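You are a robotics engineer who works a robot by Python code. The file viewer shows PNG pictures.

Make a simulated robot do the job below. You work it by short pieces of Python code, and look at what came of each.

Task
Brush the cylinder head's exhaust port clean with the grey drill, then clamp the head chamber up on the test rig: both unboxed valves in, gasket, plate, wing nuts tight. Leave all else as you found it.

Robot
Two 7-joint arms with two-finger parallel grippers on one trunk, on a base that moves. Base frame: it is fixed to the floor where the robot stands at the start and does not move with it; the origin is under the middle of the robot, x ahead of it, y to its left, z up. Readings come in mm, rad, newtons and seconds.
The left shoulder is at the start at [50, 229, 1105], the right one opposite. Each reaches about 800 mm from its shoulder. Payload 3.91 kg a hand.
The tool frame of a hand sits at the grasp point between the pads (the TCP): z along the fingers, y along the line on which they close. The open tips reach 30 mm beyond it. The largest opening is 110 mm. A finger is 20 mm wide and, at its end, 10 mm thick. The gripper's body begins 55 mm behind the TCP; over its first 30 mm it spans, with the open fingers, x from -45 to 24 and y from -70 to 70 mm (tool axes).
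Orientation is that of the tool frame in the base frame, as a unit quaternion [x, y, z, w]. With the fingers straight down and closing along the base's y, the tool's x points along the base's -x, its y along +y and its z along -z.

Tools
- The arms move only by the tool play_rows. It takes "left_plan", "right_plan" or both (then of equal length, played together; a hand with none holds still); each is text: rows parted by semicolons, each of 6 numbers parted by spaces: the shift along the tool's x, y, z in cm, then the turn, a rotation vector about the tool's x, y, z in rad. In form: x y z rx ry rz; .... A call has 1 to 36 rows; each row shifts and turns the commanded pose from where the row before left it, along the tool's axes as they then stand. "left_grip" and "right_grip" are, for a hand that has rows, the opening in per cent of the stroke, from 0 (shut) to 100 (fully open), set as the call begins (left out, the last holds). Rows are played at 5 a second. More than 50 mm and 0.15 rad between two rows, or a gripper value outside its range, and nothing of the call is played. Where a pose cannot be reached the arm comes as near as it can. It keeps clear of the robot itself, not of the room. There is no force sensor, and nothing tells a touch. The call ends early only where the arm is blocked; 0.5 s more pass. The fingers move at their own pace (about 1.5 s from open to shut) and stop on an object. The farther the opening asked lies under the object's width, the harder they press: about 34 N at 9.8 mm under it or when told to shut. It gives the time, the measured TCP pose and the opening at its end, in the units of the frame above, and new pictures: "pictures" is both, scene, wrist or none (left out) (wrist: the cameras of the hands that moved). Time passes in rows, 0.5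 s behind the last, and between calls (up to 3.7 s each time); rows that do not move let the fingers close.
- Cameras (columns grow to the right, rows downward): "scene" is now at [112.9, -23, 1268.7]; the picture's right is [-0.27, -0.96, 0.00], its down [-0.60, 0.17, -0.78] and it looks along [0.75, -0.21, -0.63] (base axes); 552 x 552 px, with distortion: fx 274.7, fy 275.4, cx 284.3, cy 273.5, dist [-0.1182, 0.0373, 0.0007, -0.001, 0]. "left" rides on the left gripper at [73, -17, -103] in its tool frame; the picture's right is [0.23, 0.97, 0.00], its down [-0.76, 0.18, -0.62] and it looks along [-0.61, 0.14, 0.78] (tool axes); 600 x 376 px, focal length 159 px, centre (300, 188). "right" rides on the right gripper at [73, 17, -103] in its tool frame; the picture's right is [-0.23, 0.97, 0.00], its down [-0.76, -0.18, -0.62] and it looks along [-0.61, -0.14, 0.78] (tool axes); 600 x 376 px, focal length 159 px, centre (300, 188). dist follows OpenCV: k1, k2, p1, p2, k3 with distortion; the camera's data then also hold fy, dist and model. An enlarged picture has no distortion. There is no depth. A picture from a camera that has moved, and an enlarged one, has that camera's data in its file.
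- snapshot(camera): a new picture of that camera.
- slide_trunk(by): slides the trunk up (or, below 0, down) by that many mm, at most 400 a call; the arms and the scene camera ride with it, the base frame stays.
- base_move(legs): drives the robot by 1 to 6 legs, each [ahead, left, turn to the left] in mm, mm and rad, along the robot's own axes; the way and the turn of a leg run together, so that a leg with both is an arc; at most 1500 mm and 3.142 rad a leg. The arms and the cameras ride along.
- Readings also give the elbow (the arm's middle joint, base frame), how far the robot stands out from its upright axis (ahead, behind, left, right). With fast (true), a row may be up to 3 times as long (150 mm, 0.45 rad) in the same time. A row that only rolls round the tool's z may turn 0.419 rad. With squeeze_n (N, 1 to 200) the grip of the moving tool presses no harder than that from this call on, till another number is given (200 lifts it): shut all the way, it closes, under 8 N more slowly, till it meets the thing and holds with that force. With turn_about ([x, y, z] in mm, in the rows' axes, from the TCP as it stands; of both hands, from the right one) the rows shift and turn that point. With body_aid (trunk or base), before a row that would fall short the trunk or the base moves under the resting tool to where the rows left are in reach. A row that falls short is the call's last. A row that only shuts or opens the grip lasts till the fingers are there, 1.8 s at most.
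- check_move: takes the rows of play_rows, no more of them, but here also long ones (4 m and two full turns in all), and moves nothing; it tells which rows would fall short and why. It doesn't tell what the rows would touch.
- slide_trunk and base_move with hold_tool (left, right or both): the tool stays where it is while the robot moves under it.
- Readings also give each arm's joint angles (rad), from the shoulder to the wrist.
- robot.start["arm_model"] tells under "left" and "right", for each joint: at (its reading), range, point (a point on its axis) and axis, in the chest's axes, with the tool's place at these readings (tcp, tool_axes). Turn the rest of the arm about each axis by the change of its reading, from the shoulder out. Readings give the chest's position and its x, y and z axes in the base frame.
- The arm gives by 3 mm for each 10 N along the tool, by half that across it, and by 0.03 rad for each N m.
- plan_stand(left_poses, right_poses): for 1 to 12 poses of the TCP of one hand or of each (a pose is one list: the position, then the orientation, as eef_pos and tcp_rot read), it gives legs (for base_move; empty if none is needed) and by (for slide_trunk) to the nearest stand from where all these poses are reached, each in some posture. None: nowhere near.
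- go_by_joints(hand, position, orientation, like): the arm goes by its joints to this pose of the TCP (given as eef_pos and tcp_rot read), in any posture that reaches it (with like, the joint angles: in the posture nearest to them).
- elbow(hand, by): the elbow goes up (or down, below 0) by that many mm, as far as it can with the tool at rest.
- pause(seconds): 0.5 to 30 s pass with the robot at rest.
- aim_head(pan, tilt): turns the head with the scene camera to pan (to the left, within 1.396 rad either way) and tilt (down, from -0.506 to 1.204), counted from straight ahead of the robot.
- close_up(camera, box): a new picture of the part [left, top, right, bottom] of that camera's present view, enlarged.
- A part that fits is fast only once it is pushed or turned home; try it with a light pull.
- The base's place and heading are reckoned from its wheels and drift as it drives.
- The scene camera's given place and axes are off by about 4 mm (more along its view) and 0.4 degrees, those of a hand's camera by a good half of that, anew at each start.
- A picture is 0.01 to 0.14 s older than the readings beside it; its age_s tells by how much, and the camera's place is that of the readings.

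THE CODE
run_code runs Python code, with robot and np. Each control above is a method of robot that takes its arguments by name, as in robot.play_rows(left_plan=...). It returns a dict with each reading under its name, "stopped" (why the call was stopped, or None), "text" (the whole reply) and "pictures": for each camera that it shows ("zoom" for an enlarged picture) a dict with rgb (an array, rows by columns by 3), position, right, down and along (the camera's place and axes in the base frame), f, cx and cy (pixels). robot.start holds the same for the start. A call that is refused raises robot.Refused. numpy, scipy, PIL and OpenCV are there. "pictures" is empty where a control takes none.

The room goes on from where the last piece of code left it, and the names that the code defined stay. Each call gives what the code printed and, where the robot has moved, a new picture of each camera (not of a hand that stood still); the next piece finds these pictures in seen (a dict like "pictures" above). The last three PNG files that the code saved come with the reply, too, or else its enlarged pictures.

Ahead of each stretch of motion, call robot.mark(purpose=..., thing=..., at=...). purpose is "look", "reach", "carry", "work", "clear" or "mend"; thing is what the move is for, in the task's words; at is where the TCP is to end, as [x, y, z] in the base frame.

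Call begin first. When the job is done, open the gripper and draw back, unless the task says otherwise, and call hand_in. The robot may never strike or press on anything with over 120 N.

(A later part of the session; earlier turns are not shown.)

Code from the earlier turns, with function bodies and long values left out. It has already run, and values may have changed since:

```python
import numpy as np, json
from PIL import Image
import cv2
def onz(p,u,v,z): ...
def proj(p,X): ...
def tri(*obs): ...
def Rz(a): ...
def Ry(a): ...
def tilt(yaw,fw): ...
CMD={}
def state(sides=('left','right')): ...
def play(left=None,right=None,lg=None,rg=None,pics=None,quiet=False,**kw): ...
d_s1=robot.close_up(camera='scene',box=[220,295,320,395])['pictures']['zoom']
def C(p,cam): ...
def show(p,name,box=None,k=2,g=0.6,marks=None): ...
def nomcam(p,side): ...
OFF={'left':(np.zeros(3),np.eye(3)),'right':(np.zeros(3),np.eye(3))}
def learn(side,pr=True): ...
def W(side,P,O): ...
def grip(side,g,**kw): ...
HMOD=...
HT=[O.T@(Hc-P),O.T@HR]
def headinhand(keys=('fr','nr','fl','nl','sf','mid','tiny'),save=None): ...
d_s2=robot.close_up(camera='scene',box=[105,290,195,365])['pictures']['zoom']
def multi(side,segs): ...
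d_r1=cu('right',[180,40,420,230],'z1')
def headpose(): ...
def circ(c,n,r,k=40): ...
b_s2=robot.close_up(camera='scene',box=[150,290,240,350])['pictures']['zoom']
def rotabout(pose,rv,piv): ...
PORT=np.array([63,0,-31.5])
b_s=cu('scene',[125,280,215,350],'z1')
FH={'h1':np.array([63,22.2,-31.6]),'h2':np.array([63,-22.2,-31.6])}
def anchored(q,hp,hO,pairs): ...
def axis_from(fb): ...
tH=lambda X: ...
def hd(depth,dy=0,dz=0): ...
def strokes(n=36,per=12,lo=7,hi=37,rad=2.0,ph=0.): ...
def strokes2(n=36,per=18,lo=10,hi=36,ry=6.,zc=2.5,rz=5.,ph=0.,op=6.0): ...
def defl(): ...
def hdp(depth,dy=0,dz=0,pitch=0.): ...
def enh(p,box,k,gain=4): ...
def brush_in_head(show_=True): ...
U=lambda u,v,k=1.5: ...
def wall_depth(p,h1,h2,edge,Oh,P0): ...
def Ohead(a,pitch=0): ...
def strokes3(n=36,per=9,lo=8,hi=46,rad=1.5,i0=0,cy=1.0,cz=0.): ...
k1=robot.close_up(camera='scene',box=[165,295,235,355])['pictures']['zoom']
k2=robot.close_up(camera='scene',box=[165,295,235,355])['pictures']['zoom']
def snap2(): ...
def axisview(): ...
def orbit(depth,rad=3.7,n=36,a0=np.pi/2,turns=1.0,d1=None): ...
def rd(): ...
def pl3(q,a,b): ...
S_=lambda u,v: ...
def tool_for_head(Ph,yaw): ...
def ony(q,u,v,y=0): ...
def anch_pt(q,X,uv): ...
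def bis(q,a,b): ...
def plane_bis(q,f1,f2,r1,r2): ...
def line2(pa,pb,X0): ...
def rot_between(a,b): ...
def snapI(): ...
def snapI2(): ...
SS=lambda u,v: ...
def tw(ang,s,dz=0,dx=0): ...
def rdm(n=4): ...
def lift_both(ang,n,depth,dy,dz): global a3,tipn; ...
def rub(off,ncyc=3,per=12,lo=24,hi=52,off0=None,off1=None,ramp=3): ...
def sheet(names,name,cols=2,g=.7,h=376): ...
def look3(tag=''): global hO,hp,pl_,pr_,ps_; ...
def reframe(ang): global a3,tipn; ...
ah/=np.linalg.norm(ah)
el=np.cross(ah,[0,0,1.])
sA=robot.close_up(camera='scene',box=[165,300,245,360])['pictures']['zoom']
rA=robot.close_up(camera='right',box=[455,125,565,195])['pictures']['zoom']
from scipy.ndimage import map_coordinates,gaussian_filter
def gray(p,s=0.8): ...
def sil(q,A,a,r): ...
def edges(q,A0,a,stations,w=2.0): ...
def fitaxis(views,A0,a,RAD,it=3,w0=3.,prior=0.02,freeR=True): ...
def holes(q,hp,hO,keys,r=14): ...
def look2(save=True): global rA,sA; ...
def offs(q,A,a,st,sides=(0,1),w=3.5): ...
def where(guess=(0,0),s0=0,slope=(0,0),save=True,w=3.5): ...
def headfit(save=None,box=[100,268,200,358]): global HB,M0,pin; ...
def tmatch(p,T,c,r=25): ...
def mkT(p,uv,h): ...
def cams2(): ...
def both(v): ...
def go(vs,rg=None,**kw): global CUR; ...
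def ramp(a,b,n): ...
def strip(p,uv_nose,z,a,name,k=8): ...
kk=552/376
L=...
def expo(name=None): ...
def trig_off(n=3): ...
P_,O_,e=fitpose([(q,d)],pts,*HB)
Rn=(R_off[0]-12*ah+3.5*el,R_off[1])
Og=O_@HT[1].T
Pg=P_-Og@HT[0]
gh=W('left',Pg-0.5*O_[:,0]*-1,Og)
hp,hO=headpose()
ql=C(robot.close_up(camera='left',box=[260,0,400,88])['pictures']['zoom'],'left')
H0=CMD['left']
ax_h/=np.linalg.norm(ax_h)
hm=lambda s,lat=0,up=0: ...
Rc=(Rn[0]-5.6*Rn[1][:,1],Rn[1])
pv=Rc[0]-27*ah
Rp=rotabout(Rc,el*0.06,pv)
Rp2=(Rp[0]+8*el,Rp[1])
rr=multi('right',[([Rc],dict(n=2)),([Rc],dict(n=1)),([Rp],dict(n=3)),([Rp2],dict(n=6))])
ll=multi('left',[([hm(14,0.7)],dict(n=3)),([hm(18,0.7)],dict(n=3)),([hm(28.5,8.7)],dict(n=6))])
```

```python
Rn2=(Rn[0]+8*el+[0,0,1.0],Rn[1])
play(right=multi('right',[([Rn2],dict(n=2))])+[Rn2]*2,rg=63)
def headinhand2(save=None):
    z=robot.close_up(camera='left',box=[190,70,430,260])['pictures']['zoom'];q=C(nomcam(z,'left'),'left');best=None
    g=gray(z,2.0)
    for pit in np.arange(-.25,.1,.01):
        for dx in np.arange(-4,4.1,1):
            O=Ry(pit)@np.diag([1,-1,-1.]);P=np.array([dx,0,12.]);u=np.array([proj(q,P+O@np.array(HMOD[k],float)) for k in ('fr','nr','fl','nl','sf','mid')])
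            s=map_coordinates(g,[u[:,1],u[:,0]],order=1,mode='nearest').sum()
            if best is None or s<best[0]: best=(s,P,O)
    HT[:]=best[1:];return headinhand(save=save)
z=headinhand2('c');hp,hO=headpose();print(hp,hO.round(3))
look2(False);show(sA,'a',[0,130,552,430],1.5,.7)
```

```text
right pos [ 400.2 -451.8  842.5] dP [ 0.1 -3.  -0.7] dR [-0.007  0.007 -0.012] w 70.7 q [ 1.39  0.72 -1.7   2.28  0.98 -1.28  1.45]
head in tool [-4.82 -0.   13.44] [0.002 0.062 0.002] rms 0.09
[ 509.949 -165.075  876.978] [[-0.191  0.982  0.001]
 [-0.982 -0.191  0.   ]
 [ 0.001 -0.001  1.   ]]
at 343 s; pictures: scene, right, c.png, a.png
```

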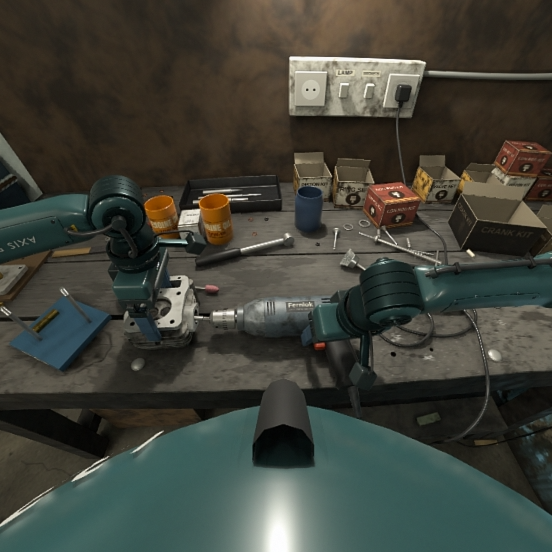

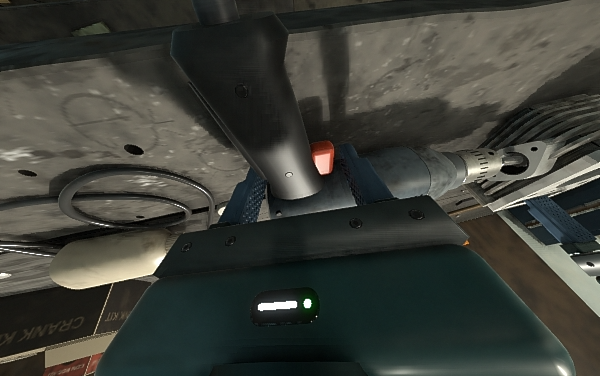

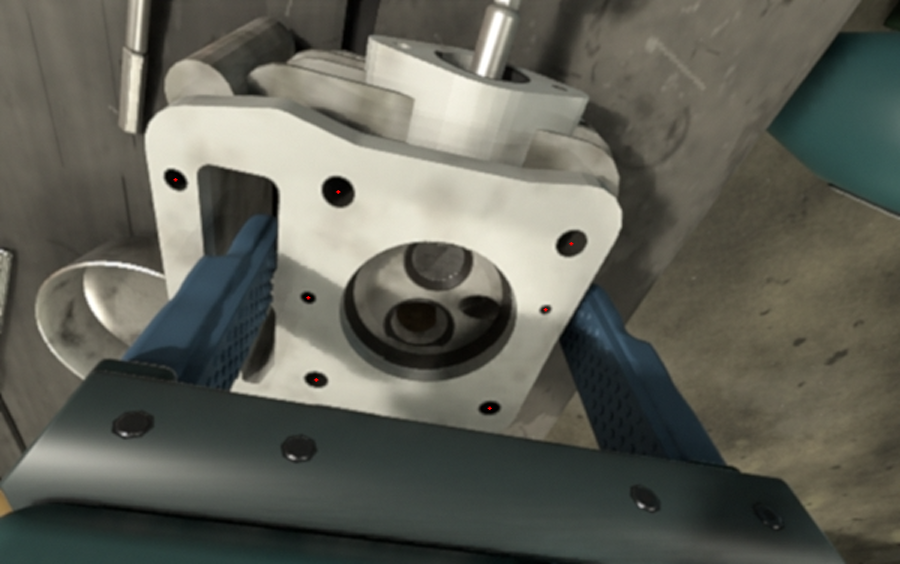

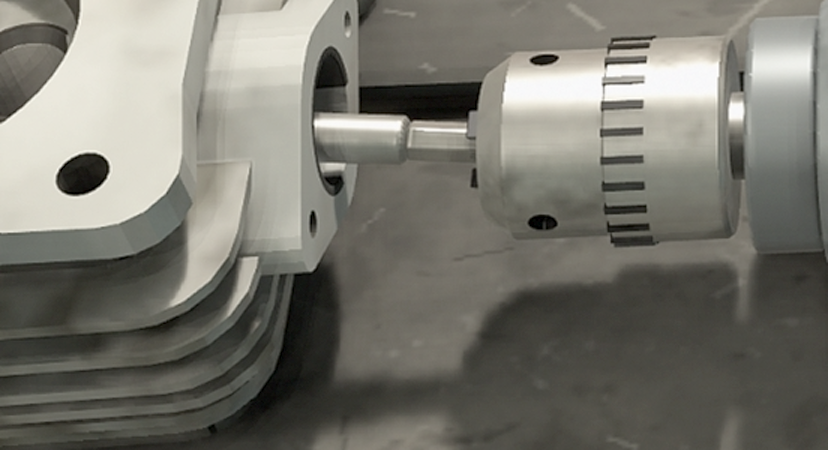

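```python
HB=(hp.copy(),Rz(np.arctan2(hO[1,0],hO[0,0])));HB[0][2]=877.3;M0=HB[0]+HB[1]@PORT;pin=-HB[1][:,0];ey,ez=HB[1][:,1],HB[1][:,2]
Gd=M0-150*pin-2.5*ey;Gd[2]=836.5
Od=tilt(np.arctan2(pin[1],pin[0])-0.015,-0.2)
robot.mark(purpose='reach',thing='grey drill (body)',at=list(Gd))
e0=(CMD['left'][0]+3*pin+[0,0,-1.5],CMD['left'][1]);Rn3=(Rn2[0]-4*pin,Rn2[1])
play(left=multi('left',[([e0],dict(n=2))]),right=multi('right',[([Rn3],dict(n=2))]),quiet=True)
up=(e0[0]+[0,0,38],e0[1])
play(left=multi('left',[([e0],dict(n=2)),([up],dict(n=3))]),lg=90,quiet=True)
OFF['left']=(np.array([-1.5,-1.4,-0.3]),OFF['left'][1])
pre=W('left',Gd-Od[:,2]*78,Od);gd=W('left',Gd,Od)
play(left=multi('left',[([(up[0]-pin*60+[0,0,3],up[1]),pre,gd],dict(vmax=30))]),lg=100)
lB=robot.close_up(camera='left',box=[170,40,430,240])['pictures']['zoom'];ql=C(lB,'left')
show(ql,'c',None,1.5,.7,[np.array([X for s in range(0,100,10) for X in sil(ql,Gd-s*pin,pin,33.7)])])
sA=robot.close_up(camera='scene',box=[175,285,255,345])['pictures']['zoom']
show(C(sA,'scene'),'a',[0,130,552,430],1.5,.7,[np.array([HB[0]+HB[1]@X for X in FH.values()]),np.array([M0-s*pin for s in range(0,100,10)])])
```

```text
left pos [ 467.9 -374.   838. ] dP [2.5 1.1 1.8] dR [ 0.001 -0.001  0.004] w 110.0 q [ 1.32  0.42 -1.52  1.81 -1.78  1.38 -0.12]
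at 348 s; pictures: scene, left, c.png, a.png
```

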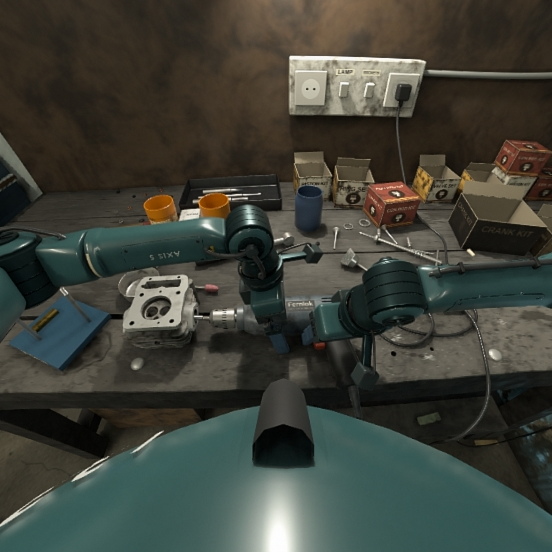

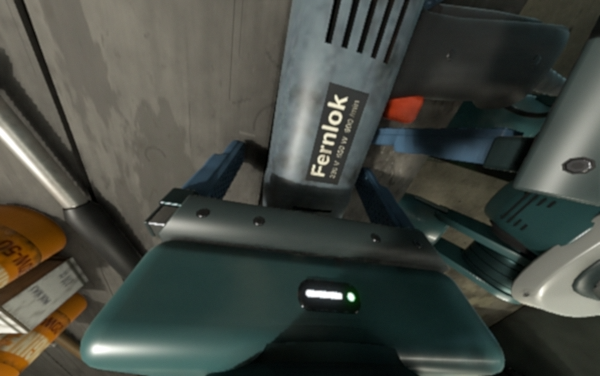

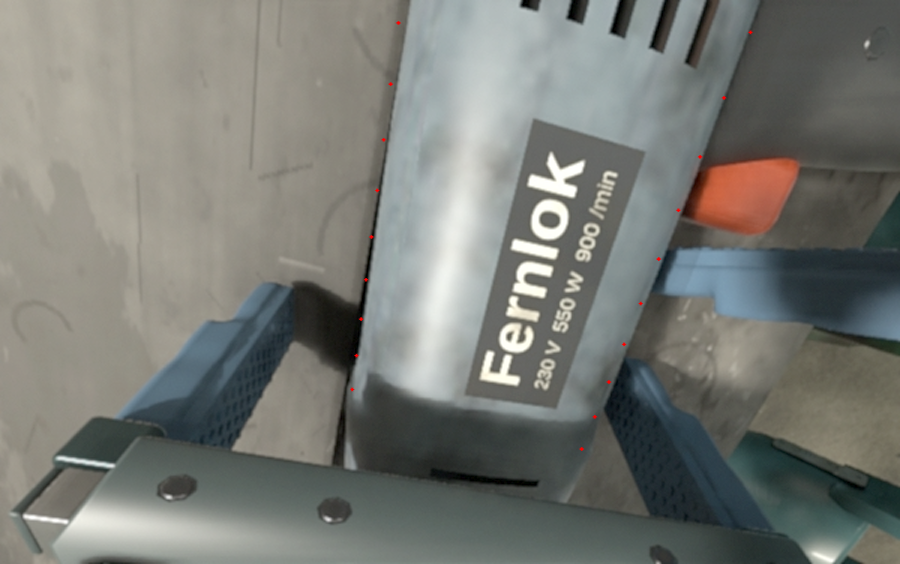

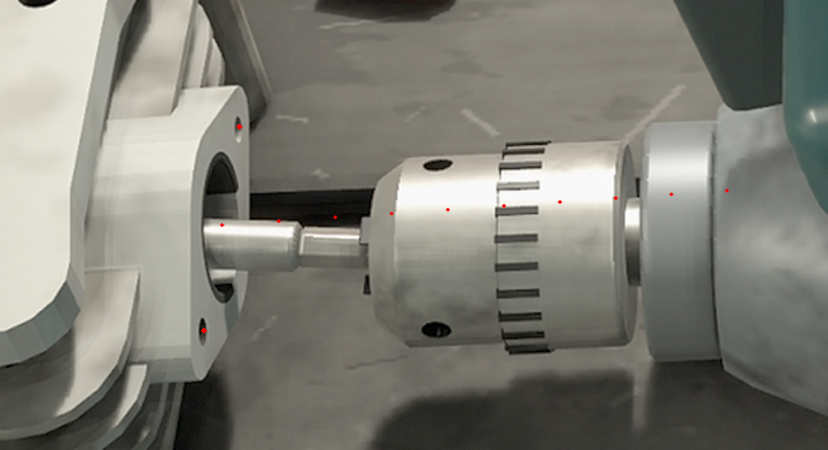

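```python
q=C(d_s1,'scene');k=552/500;print('rear',onz(q,350*k,130*k,835),np.linalg.norm(onz(q,350*k,130*k,835)[:2]-[507,-75]))
q=C(d_r1,'right');k=376/420;print('cap',onz(q,128*k,311*k,805),onz(q,104*k,309*k,805),onz(q,151*k,315*k,805))
q=C(robot.close_up(camera='right',box=[30,140,260,300])['pictures']['zoom'],'right')
show(q,'a',None,1.5,.6,[circ(onz(C(d_r1,'right'),128*k,311*k,805),[0,0,1],16,16)])
lf=robot.snapshot(camera='left')['pictures']['left']
sR=robot.close_up(camera='scene',box=[300,240,520,420])['pictures']['zoom'];show(sR,'b',None,1.5,.7)
show(d_r1,'c',[40,200,260,340],4,.7)
```

```text
rear [ 451.311 -392.38   835.   ] 322.22861824115273
cap [ 462.199 -554.86   805.   ] [ 450.999 -568.699  805.   ] [ 476.345 -543.673  805.   ]
at 348 s; pictures: a.png, b.png, c.png
```

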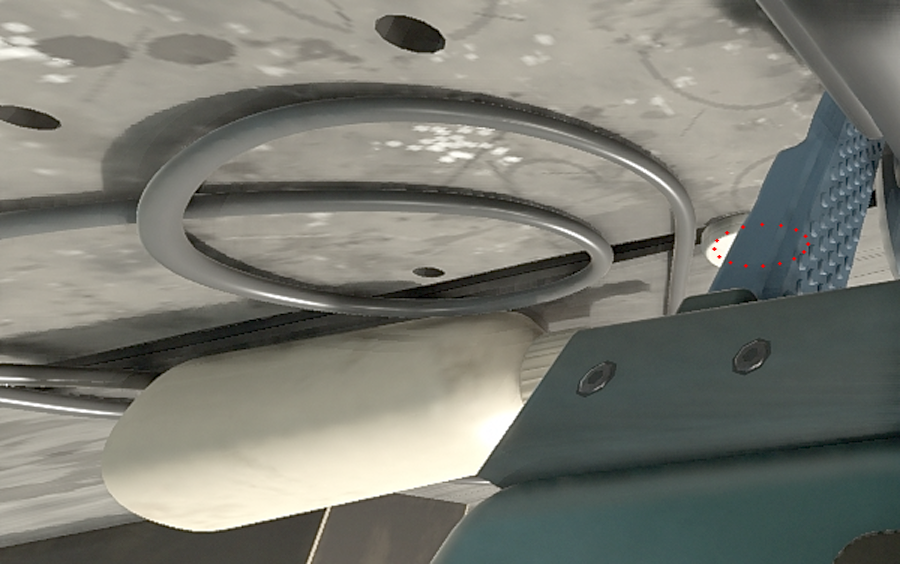

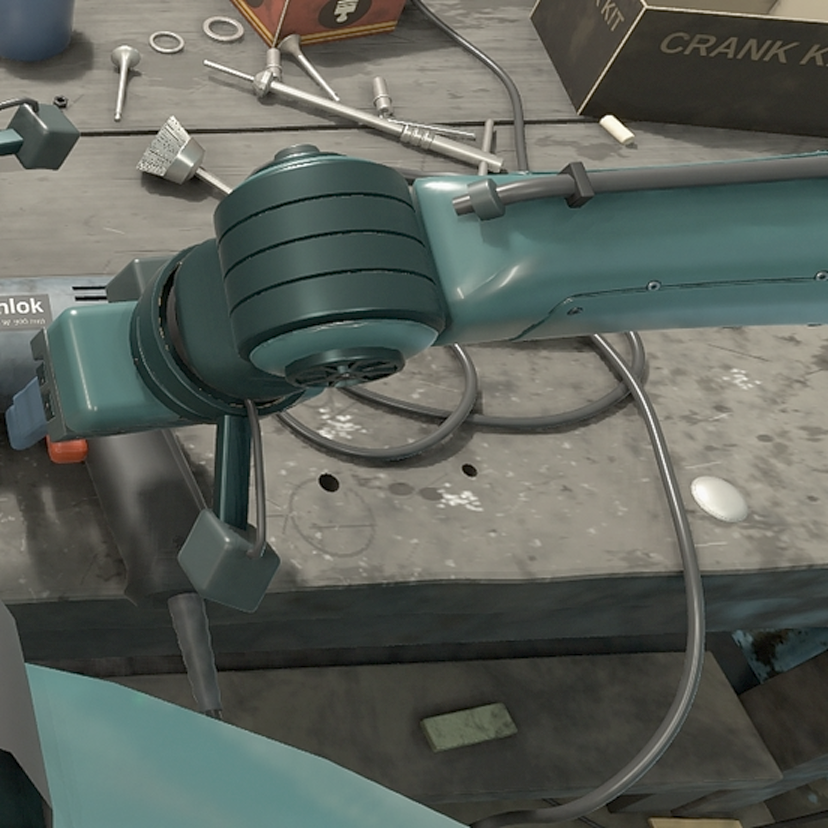

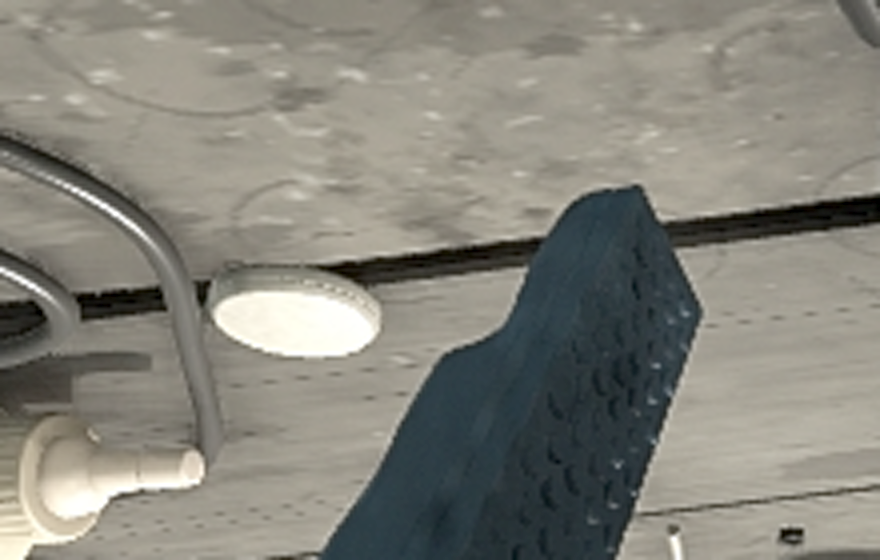

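```python
robot.mark(purpose='carry',thing='grey drill: centre the brush in the exhaust port',at=list(Gd+[0,0,9]))
g0=(CMD['left'][0]-1.2*ey,CMD['left'][1])
play(left=[g0],lg=0,quiet=True)
g1=rotabout((g0[0]+[0,0,12.5]+2.2*ey,g0[1]),-ey*0.005,g0[0])
R1=(Rn3[0]+2*pin+[0,0,6]+2.2*ey,Rn3[1])
play(left=multi('left',[([g1],dict(n=4))]),right=multi('right',[([R1],dict(n=4))]))
def look2(save=True):
    global sA,rA
    sA=robot.close_up(camera='scene',box=SBOX)['pictures']['zoom']
    rA=robot.close_up(camera='right',box=RBOX)['pictures']['zoom']
    if save:
        mk=[np.array([HB[0]+HB[1]@X for X in FH.values()]),np.array([M0-s*pin for s in range(0,100,10)])]
        show(C(sA,'scene'),'a',[0,130,552,430],1.5,.7,mk);show(C(rA,'right'),'b',None,1.5,.7,mk)
SBOX=[175,285,255,345];RBOX=[455,125,565,195];look2()
```

```text
left pos [ 468.7 -374.1  843.4] dP [ 2.3  1.1 -5.3] dR [ 0.004 -0.006  0.   ] w 71.3 q [ 1.33  0.43 -1.52  1.82 -1.77  1.39 -0.12]
right pos [ 402.3 -453.3  848.7] dP [ 0.4 -2.1 -0.5] dR [-0.001 -0.004 -0.003] w 69.6 q [ 1.4   0.73 -1.68  2.29  1.   -1.28  1.44]
at 351 s; pictures: scene, right, left, a.png, b.png
```

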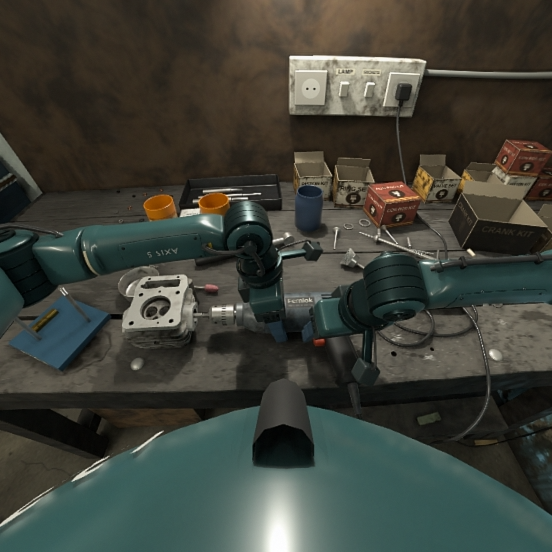

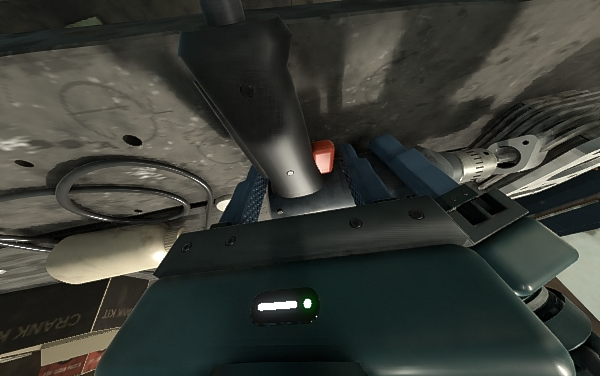

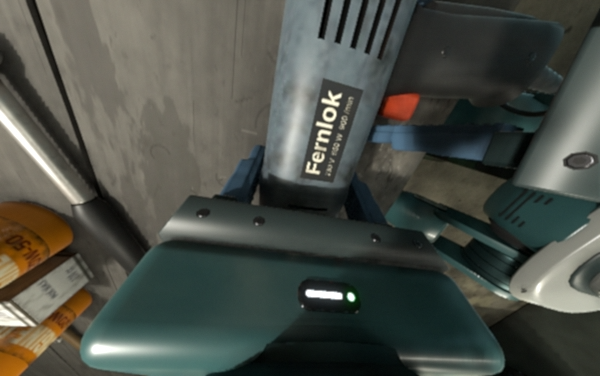

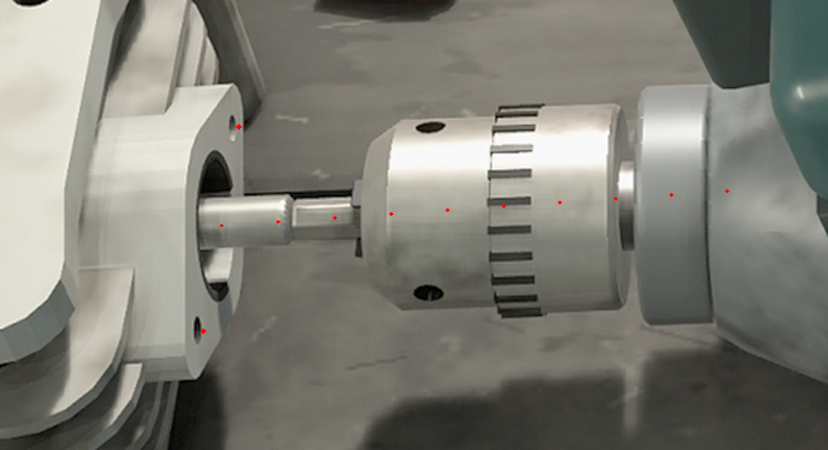

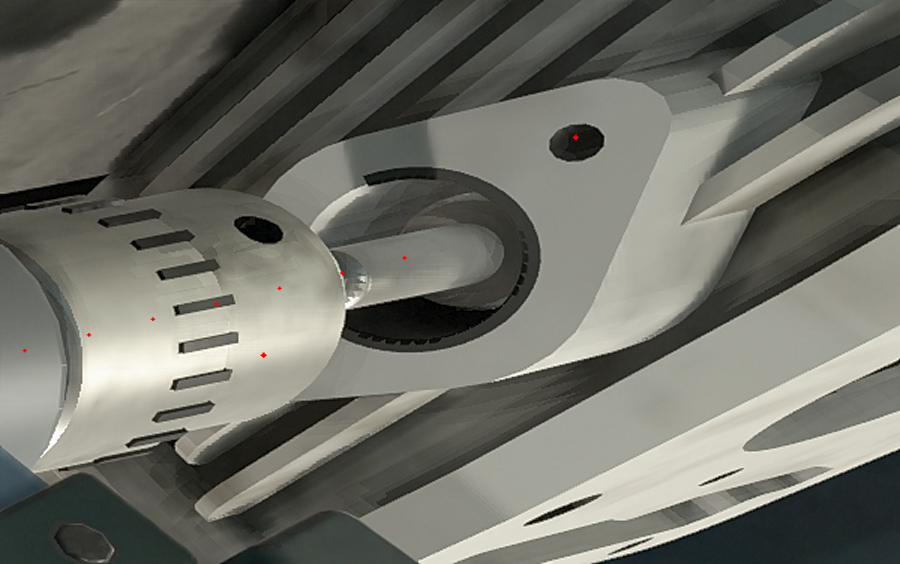

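```python
TA={'s1':mkT(sA,np.array(U(233,126))+[0,130],20),'s2':mkT(sA,np.array(U(198,330))+[0,130],20),'r2':mkT(rA,U(576.5,142.5),40)}
where((0,1),-3,slope=(-0.005,-0.035),w=2.5);print(defl())
```

```text
{'shaft': array([ 2. , -0. ,  0.4]), 'chuck': array([47. , -4.1,  3. ])} anch [-3.4 -0.4] [0.9 3.7]
(array([ 4. ,  1.6, -6. ]), array([ 0.006, -0.003, -0.   ]))
at 351 s; pictures: a.png, b.png
```

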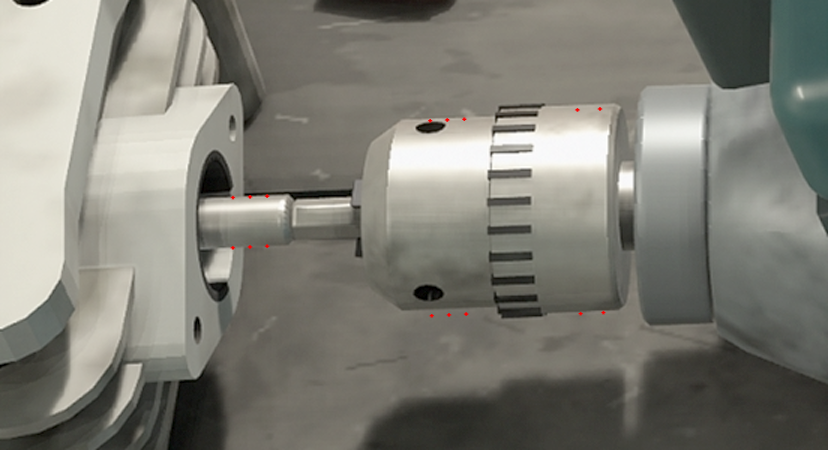

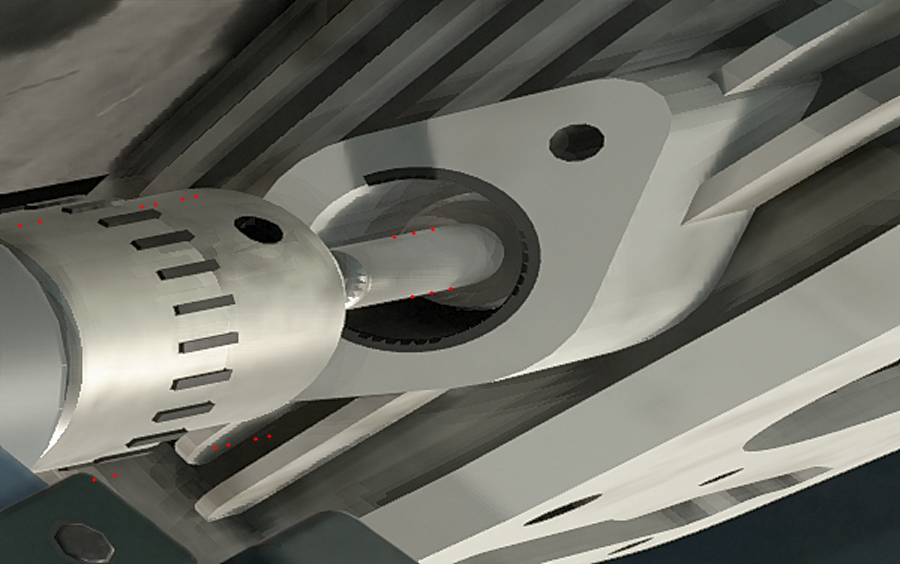

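```python
tip_=M0+47*pin
L2=rotabout(g1,-ey*0.025,tip_);R2=rotabout(R1,-ey*0.025,tip_)
DL=L2;DR=(R2[0]-5.0*R2[1][:,1],R2[1]);CUR=np.array([-54,0,0.])
robot.mark(purpose='carry',thing='grey drill: draw the brush out to spin it up',at=list(L2[0]-54*pin))
play(left=multi('left',[([(L2[0]-12*pin,L2[1]),(L2[0]-54*pin,L2[1])],dict(n=9))]),right=multi('right',[([(R2[0]-12*pin,R2[1]),(R2[0]-54*pin,R2[1])],dict(n=9))]))
SBOX=[180,285,275,350];RBOX=[480,115,600,190];look2()
```

```text
left pos [ 458.9 -427.8  855.7] dP [2.8 0.3 2. ] dR [ 0.001 -0.003 -0.003] w 71.3 q [ 1.35  0.27 -1.5   1.7  -1.77  1.39 -0.09]
right pos [ 393.1 -503.8  854.5] dP [ 1.4  0.2 -1.8] dR [ 0.007  0.002 -0.001] w 69.5 q [ 1.43  0.92 -1.69  2.33  1.06 -1.23  1.29]
at 353 s; pictures: scene, right, left, a.png, b.png
```

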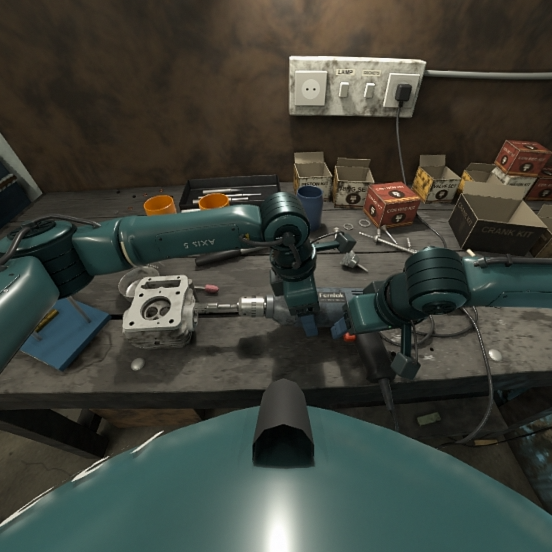

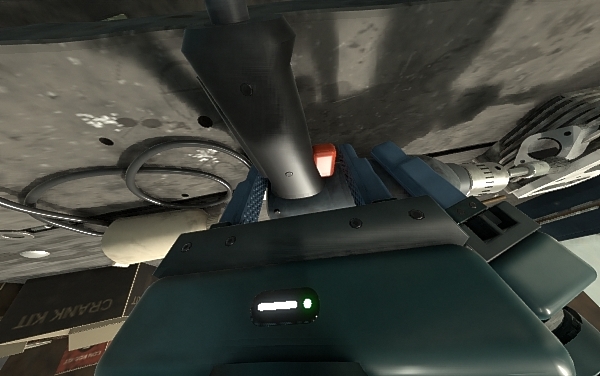

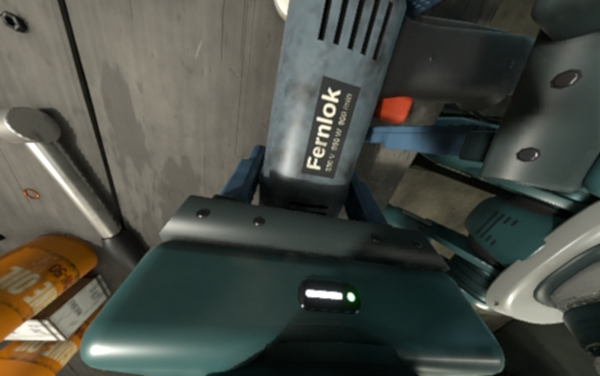

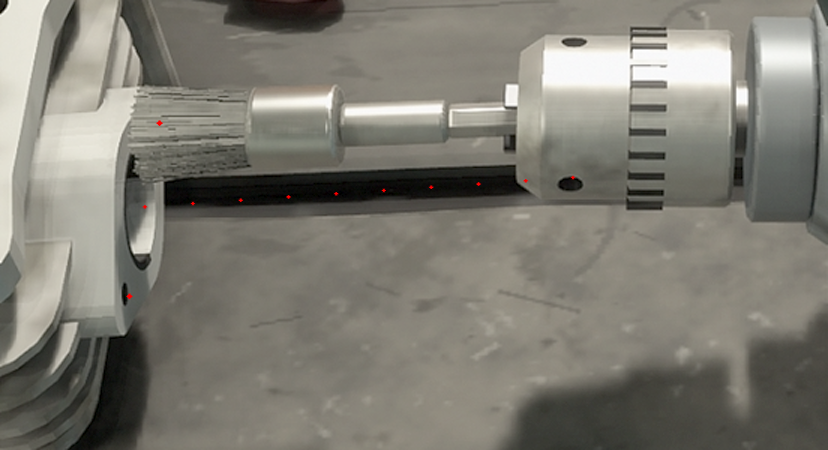

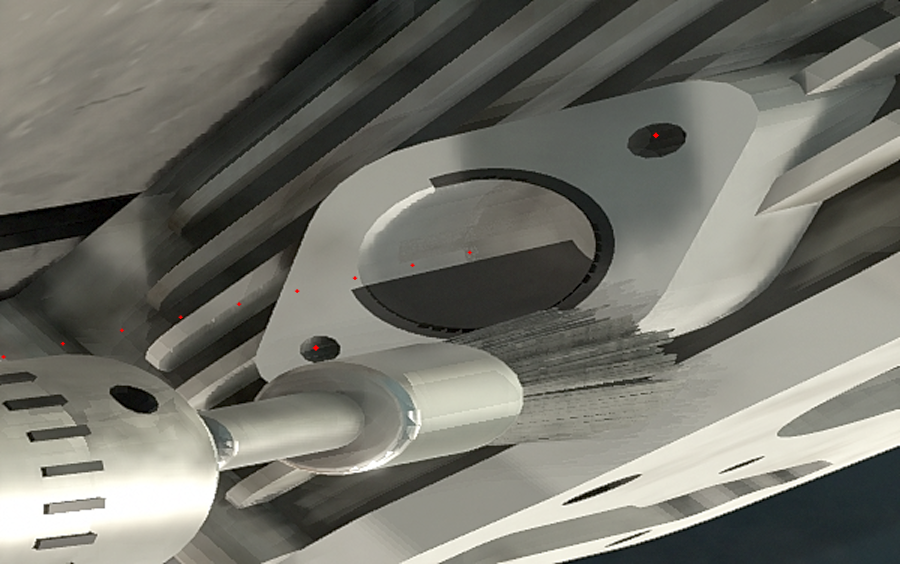

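```python
qs=C(sA,'scene');qr=C(rA,'right');hp,hO=HB
qr=anchored(qr,hp,hO,[(FH['h1'],U(320,349)),(FH['h2'],U(657,140))]);qs=anchored(qs,hp,hO,[(FH['h2'],np.array(U(125,294))+[0,130])])
# carbon's inner end on the far wall
for dd in (20,25,30,35,40): print(dd,((proj(qr,M0+dd*pin+12.5*ey)+.5)*1.5).round())
S=lambda u,v:np.array(U(u,v))+[0,130]
ff=tri((qs,*S(252,126)),(qr,*U(480,390)));fb=tri((qs,*S(338,124)),(qr,*U(345,419)));stp=tri((qs,*S(446,121)),(qr,*U(212,440)))
for X in (ff,fb,stp): print(X,hO.T@(X[0]-M0))
Image.fromarray(np.concatenate([L[1],strip(sA,S(519,118),864,[.19,.98,.05],'now')],0)).save('a.png')
```

```text
anchor [2.1 2.3]
anchor [-2.7 -1.2]
20 [491. 288.]
25 [518. 282.]
30 [545. 276.]
35 [571. 270.]
40 [598. 264.]
(array([ 491.845, -253.844,  869.14 ]), [1.2, 1.2]) [27.593 -0.841 23.34 ]
(array([ 490.021, -271.103,  867.459]), [0.3, 0.3]) [44.883  0.66  21.659]
(array([ 484.943, -292.415,  866.693]), [0.6, 0.6]) [66.772 -0.26  20.893]
at 353 s; pictures: a.png
```

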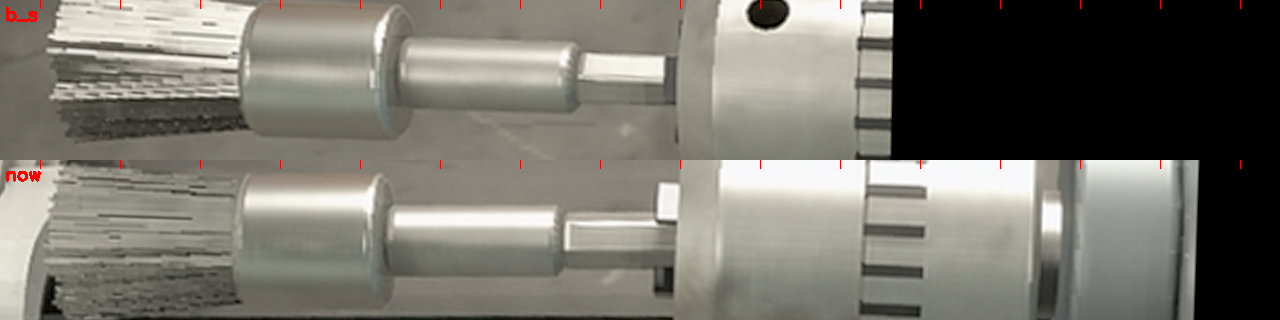

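```python
robot.mark(purpose='work',thing='brush the exhaust port',at=list(both(CUR)[0][0]+[0,0,-13]))
go([CUR]*4,rg=0)
tip_=M0-5.5*pin+[0,0,24.3];La,Ra=both(CUR);sh=np.array([0,0,-23.5])-3*pin
Lb=rotabout(La,-ey*0.05,tip_);Rb=rotabout(Ra,-ey*0.05,tip_);Lb=(Lb[0]+sh,Lb[1]);Rb=(Rb[0]+sh,Rb[1])
play(left=multi('left',[([Lb],dict(n=7))]),right=multi('right',[([Rb],dict(n=7))]))
DL=(Lb[0]+8.5*pin,Lb[1]);DR=(Rb[0]+8.5*pin,Rb[1]);CUR=np.array([-8.5,0,0.])   # CUR[0] is now the tip's depth
SBOX=[180,285,275,350];RBOX=[490,105,600,175];look2()
```

```text
left pos [ 458.  -430.1  842.9] dP [2.6 1.5 2.7] dR [ 0.005 -0.004 -0.001] w 71.3 q [ 1.31  0.29 -1.5   1.7  -1.8   1.32 -0.1 ]
right pos [ 391.1 -512.9  845.6] dP [ 0.3 -0.6 -1.2] dR [ 0.001  0.005 -0.006] w 58.0 q [ 1.42  0.91 -1.71  2.31  1.03 -1.27  1.28]
at 356 s; pictures: scene, right, left, a.png, b.png
```

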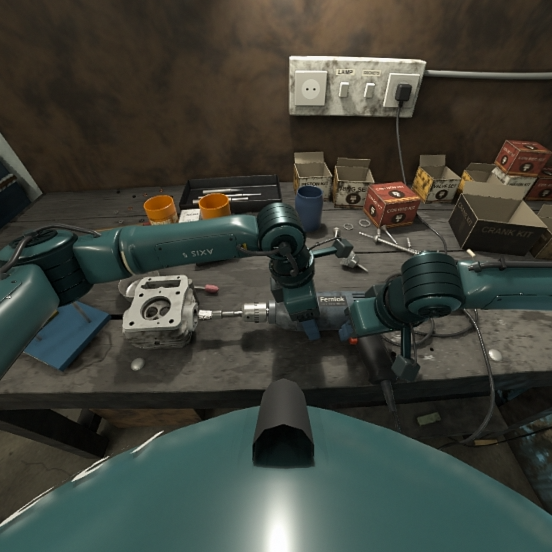

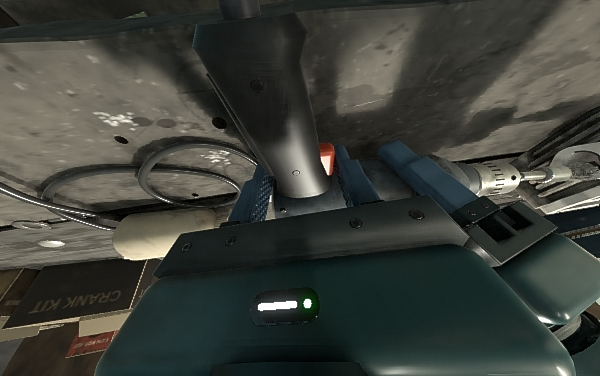

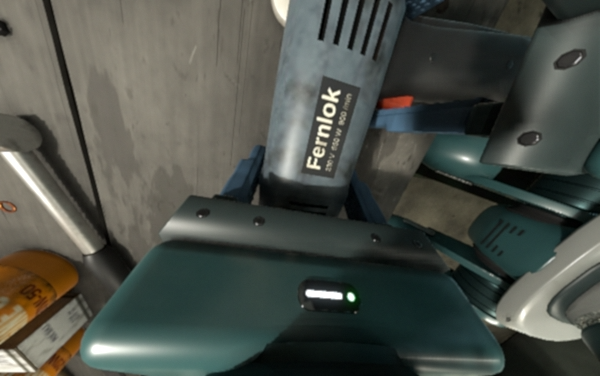

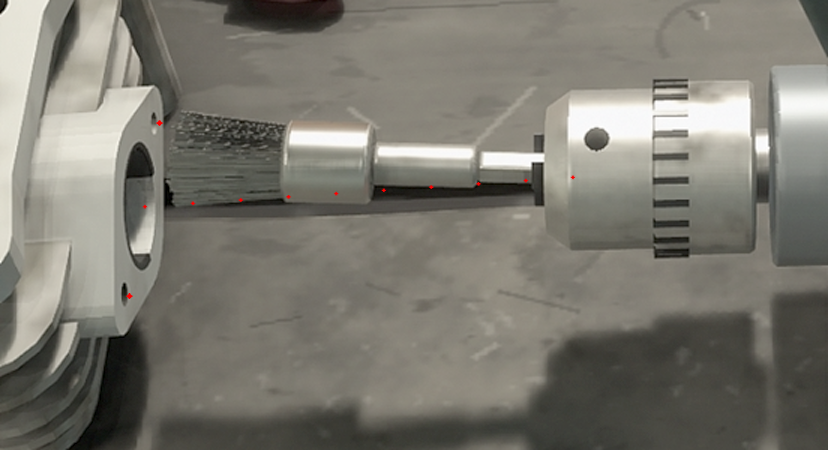

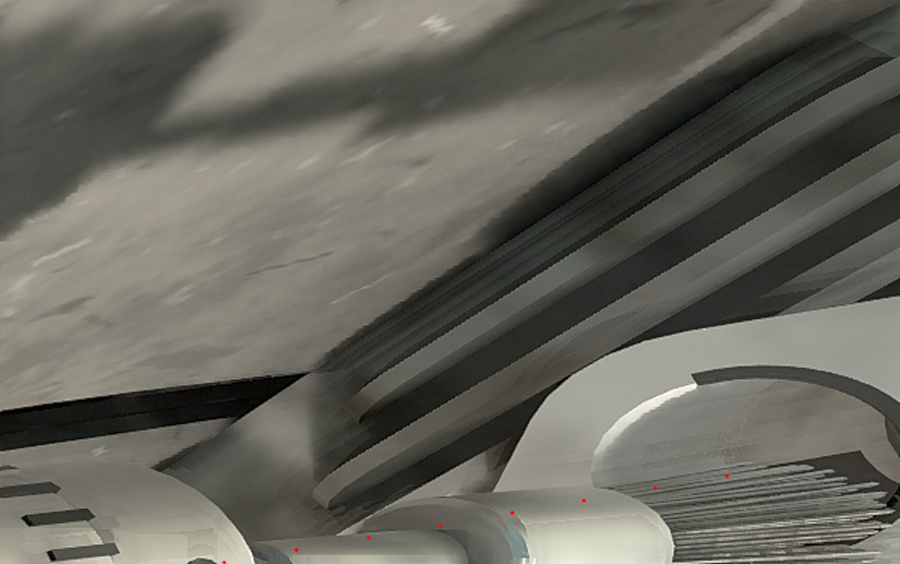

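```python
trig_off();state()
RBOX=[490,130,600,200];look2()
```

```text
left pos [ 458.6 -430.6  842.2] dP [3.2 1.  2. ] dR [0.003 0.002 0.006] w 71.3 q [ 1.31  0.29 -1.5   1.7  -1.8   1.32 -0.1 ]
right pos [ 390.7 -506.1  846.9] dP [-0.3  0.6 -0.3] dR [-0.004  0.003 -0.003] w 70.0 q [ 1.42  0.89 -1.71  2.32  1.02 -1.28  1.3 ]
at 359 s; pictures: scene, right, a.png, b.png
```

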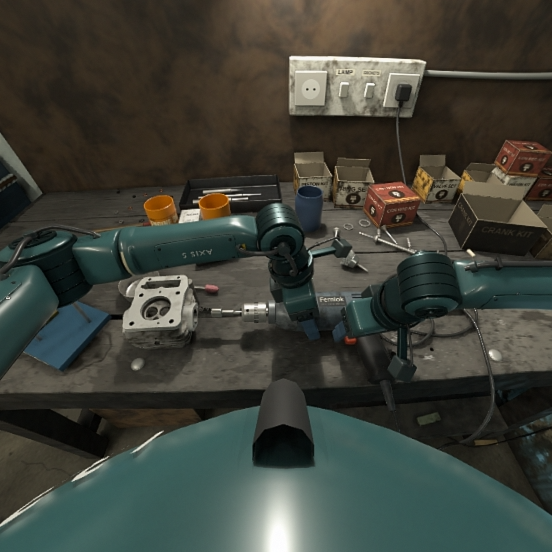

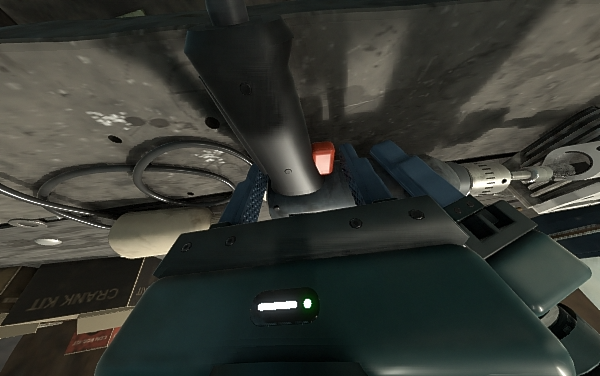

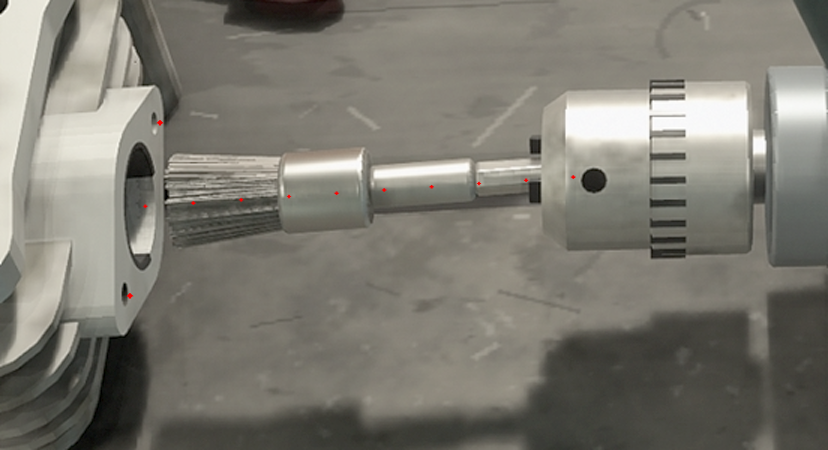

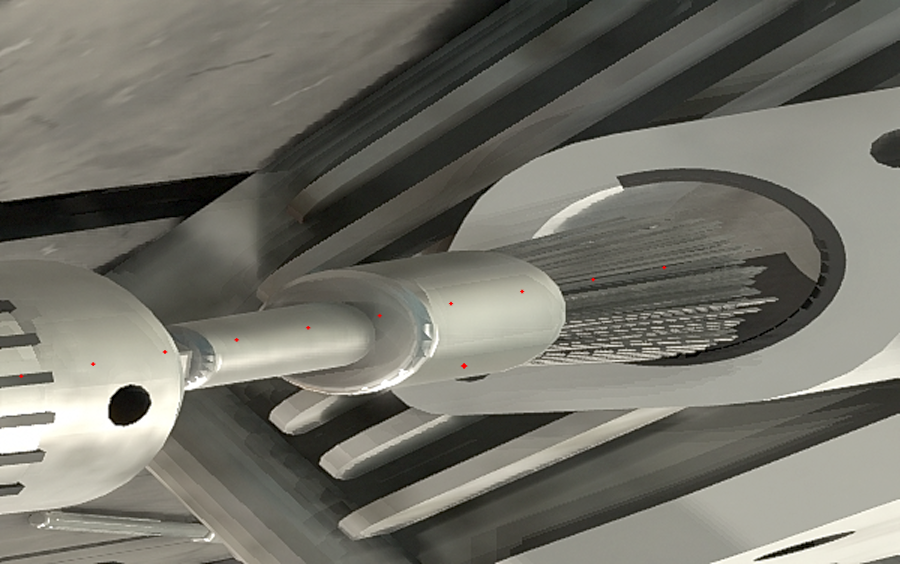

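```python
zn=robot.close_up(camera='scene',box=[228,300,252,324])['pictures']['zoom']
def cropz(p,c,h=45,k=5): 
    im=p['rgb'][int(c[1]-h):int(c[1]+h),int(c[0]-h*1.6):int(c[0]+h*1.6)];return cv2.resize(np.ascontiguousarray(im),None,fx=k,fy=k,interpolation=cv2.INTER_CUBIC)
sheet([cropz(d_s2,(205*kk,202*kk),30),cropz(b_s,(308*kk,240*kk),30),cropz(b_s2,(208*kk,206*kk),30),cropz(k1,(183*kk,220*kk),40),cropz(k2,(183*kk,220*kk),40),'zn'],'a',2)
sheet(['s6','b_','b_l','w1','c0','c2'],'b',2)
```

```text
at 360 s; pictures: a.png, b.png
```

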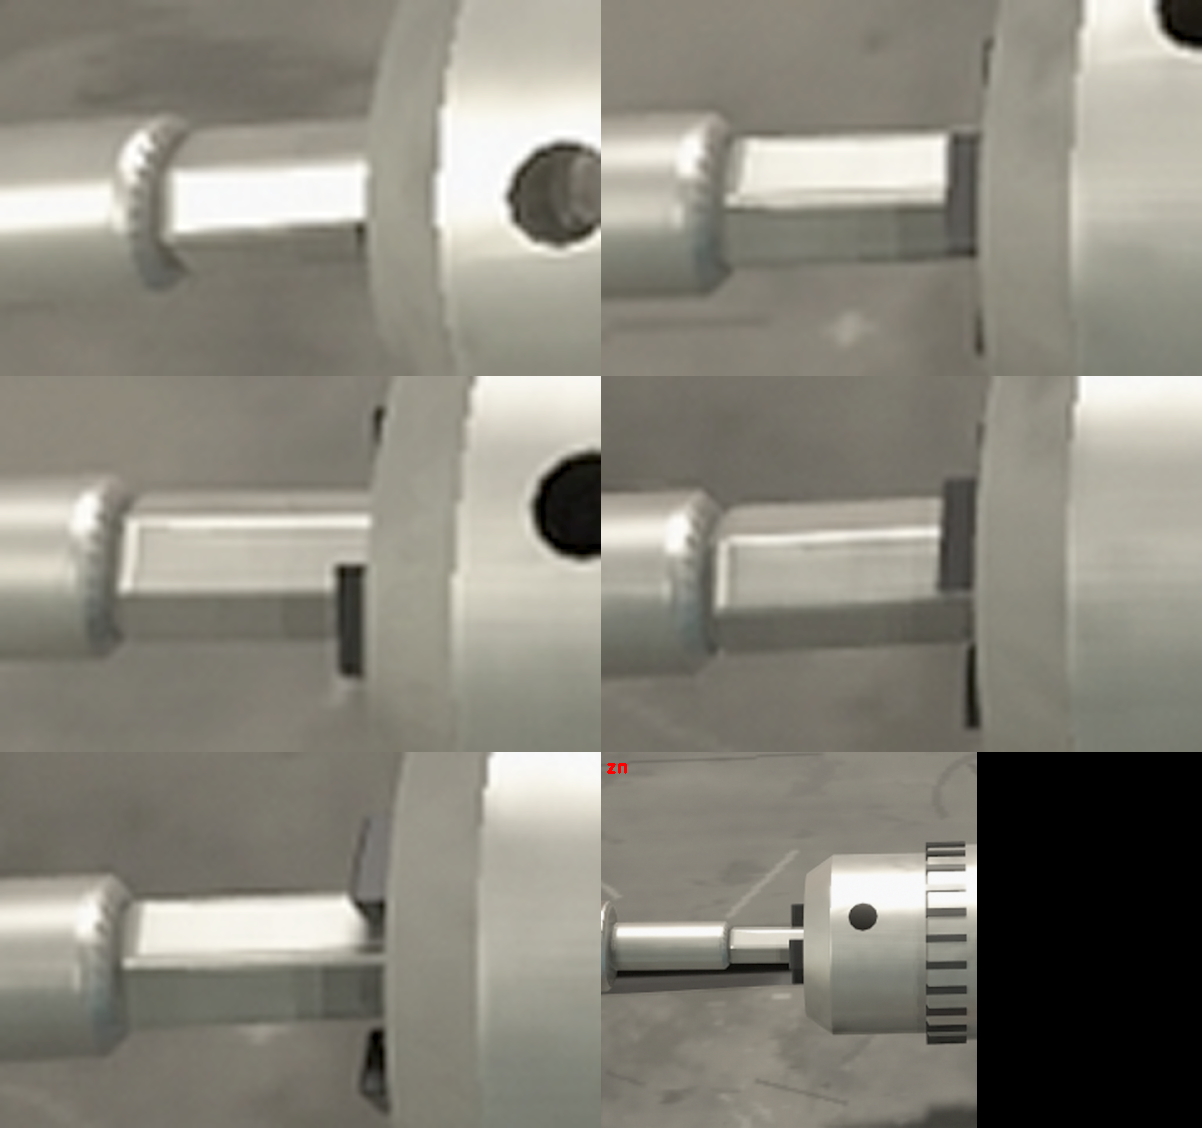

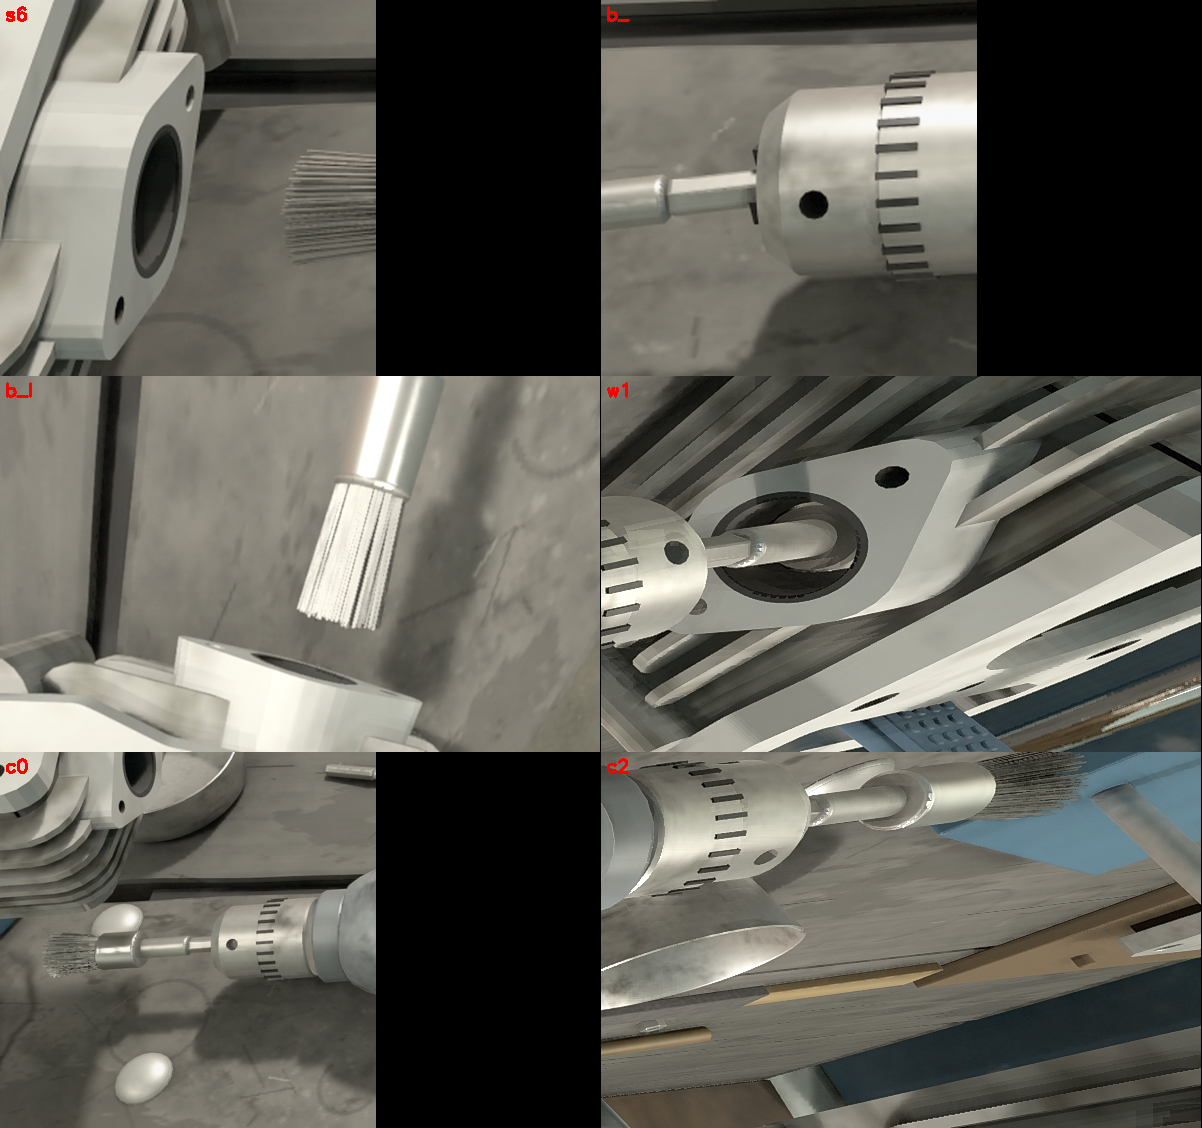

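```python
SBOX=[180,280,290,350];RBOX=[460,125,600,212];look2()
lB=robot.close_up(camera='left',box=[170,0,430,240])['pictures']['zoom'];show(lB,'c',None,1.5,.7)
```

```text
at 360 s; pictures: a.png, b.png, c.png
```

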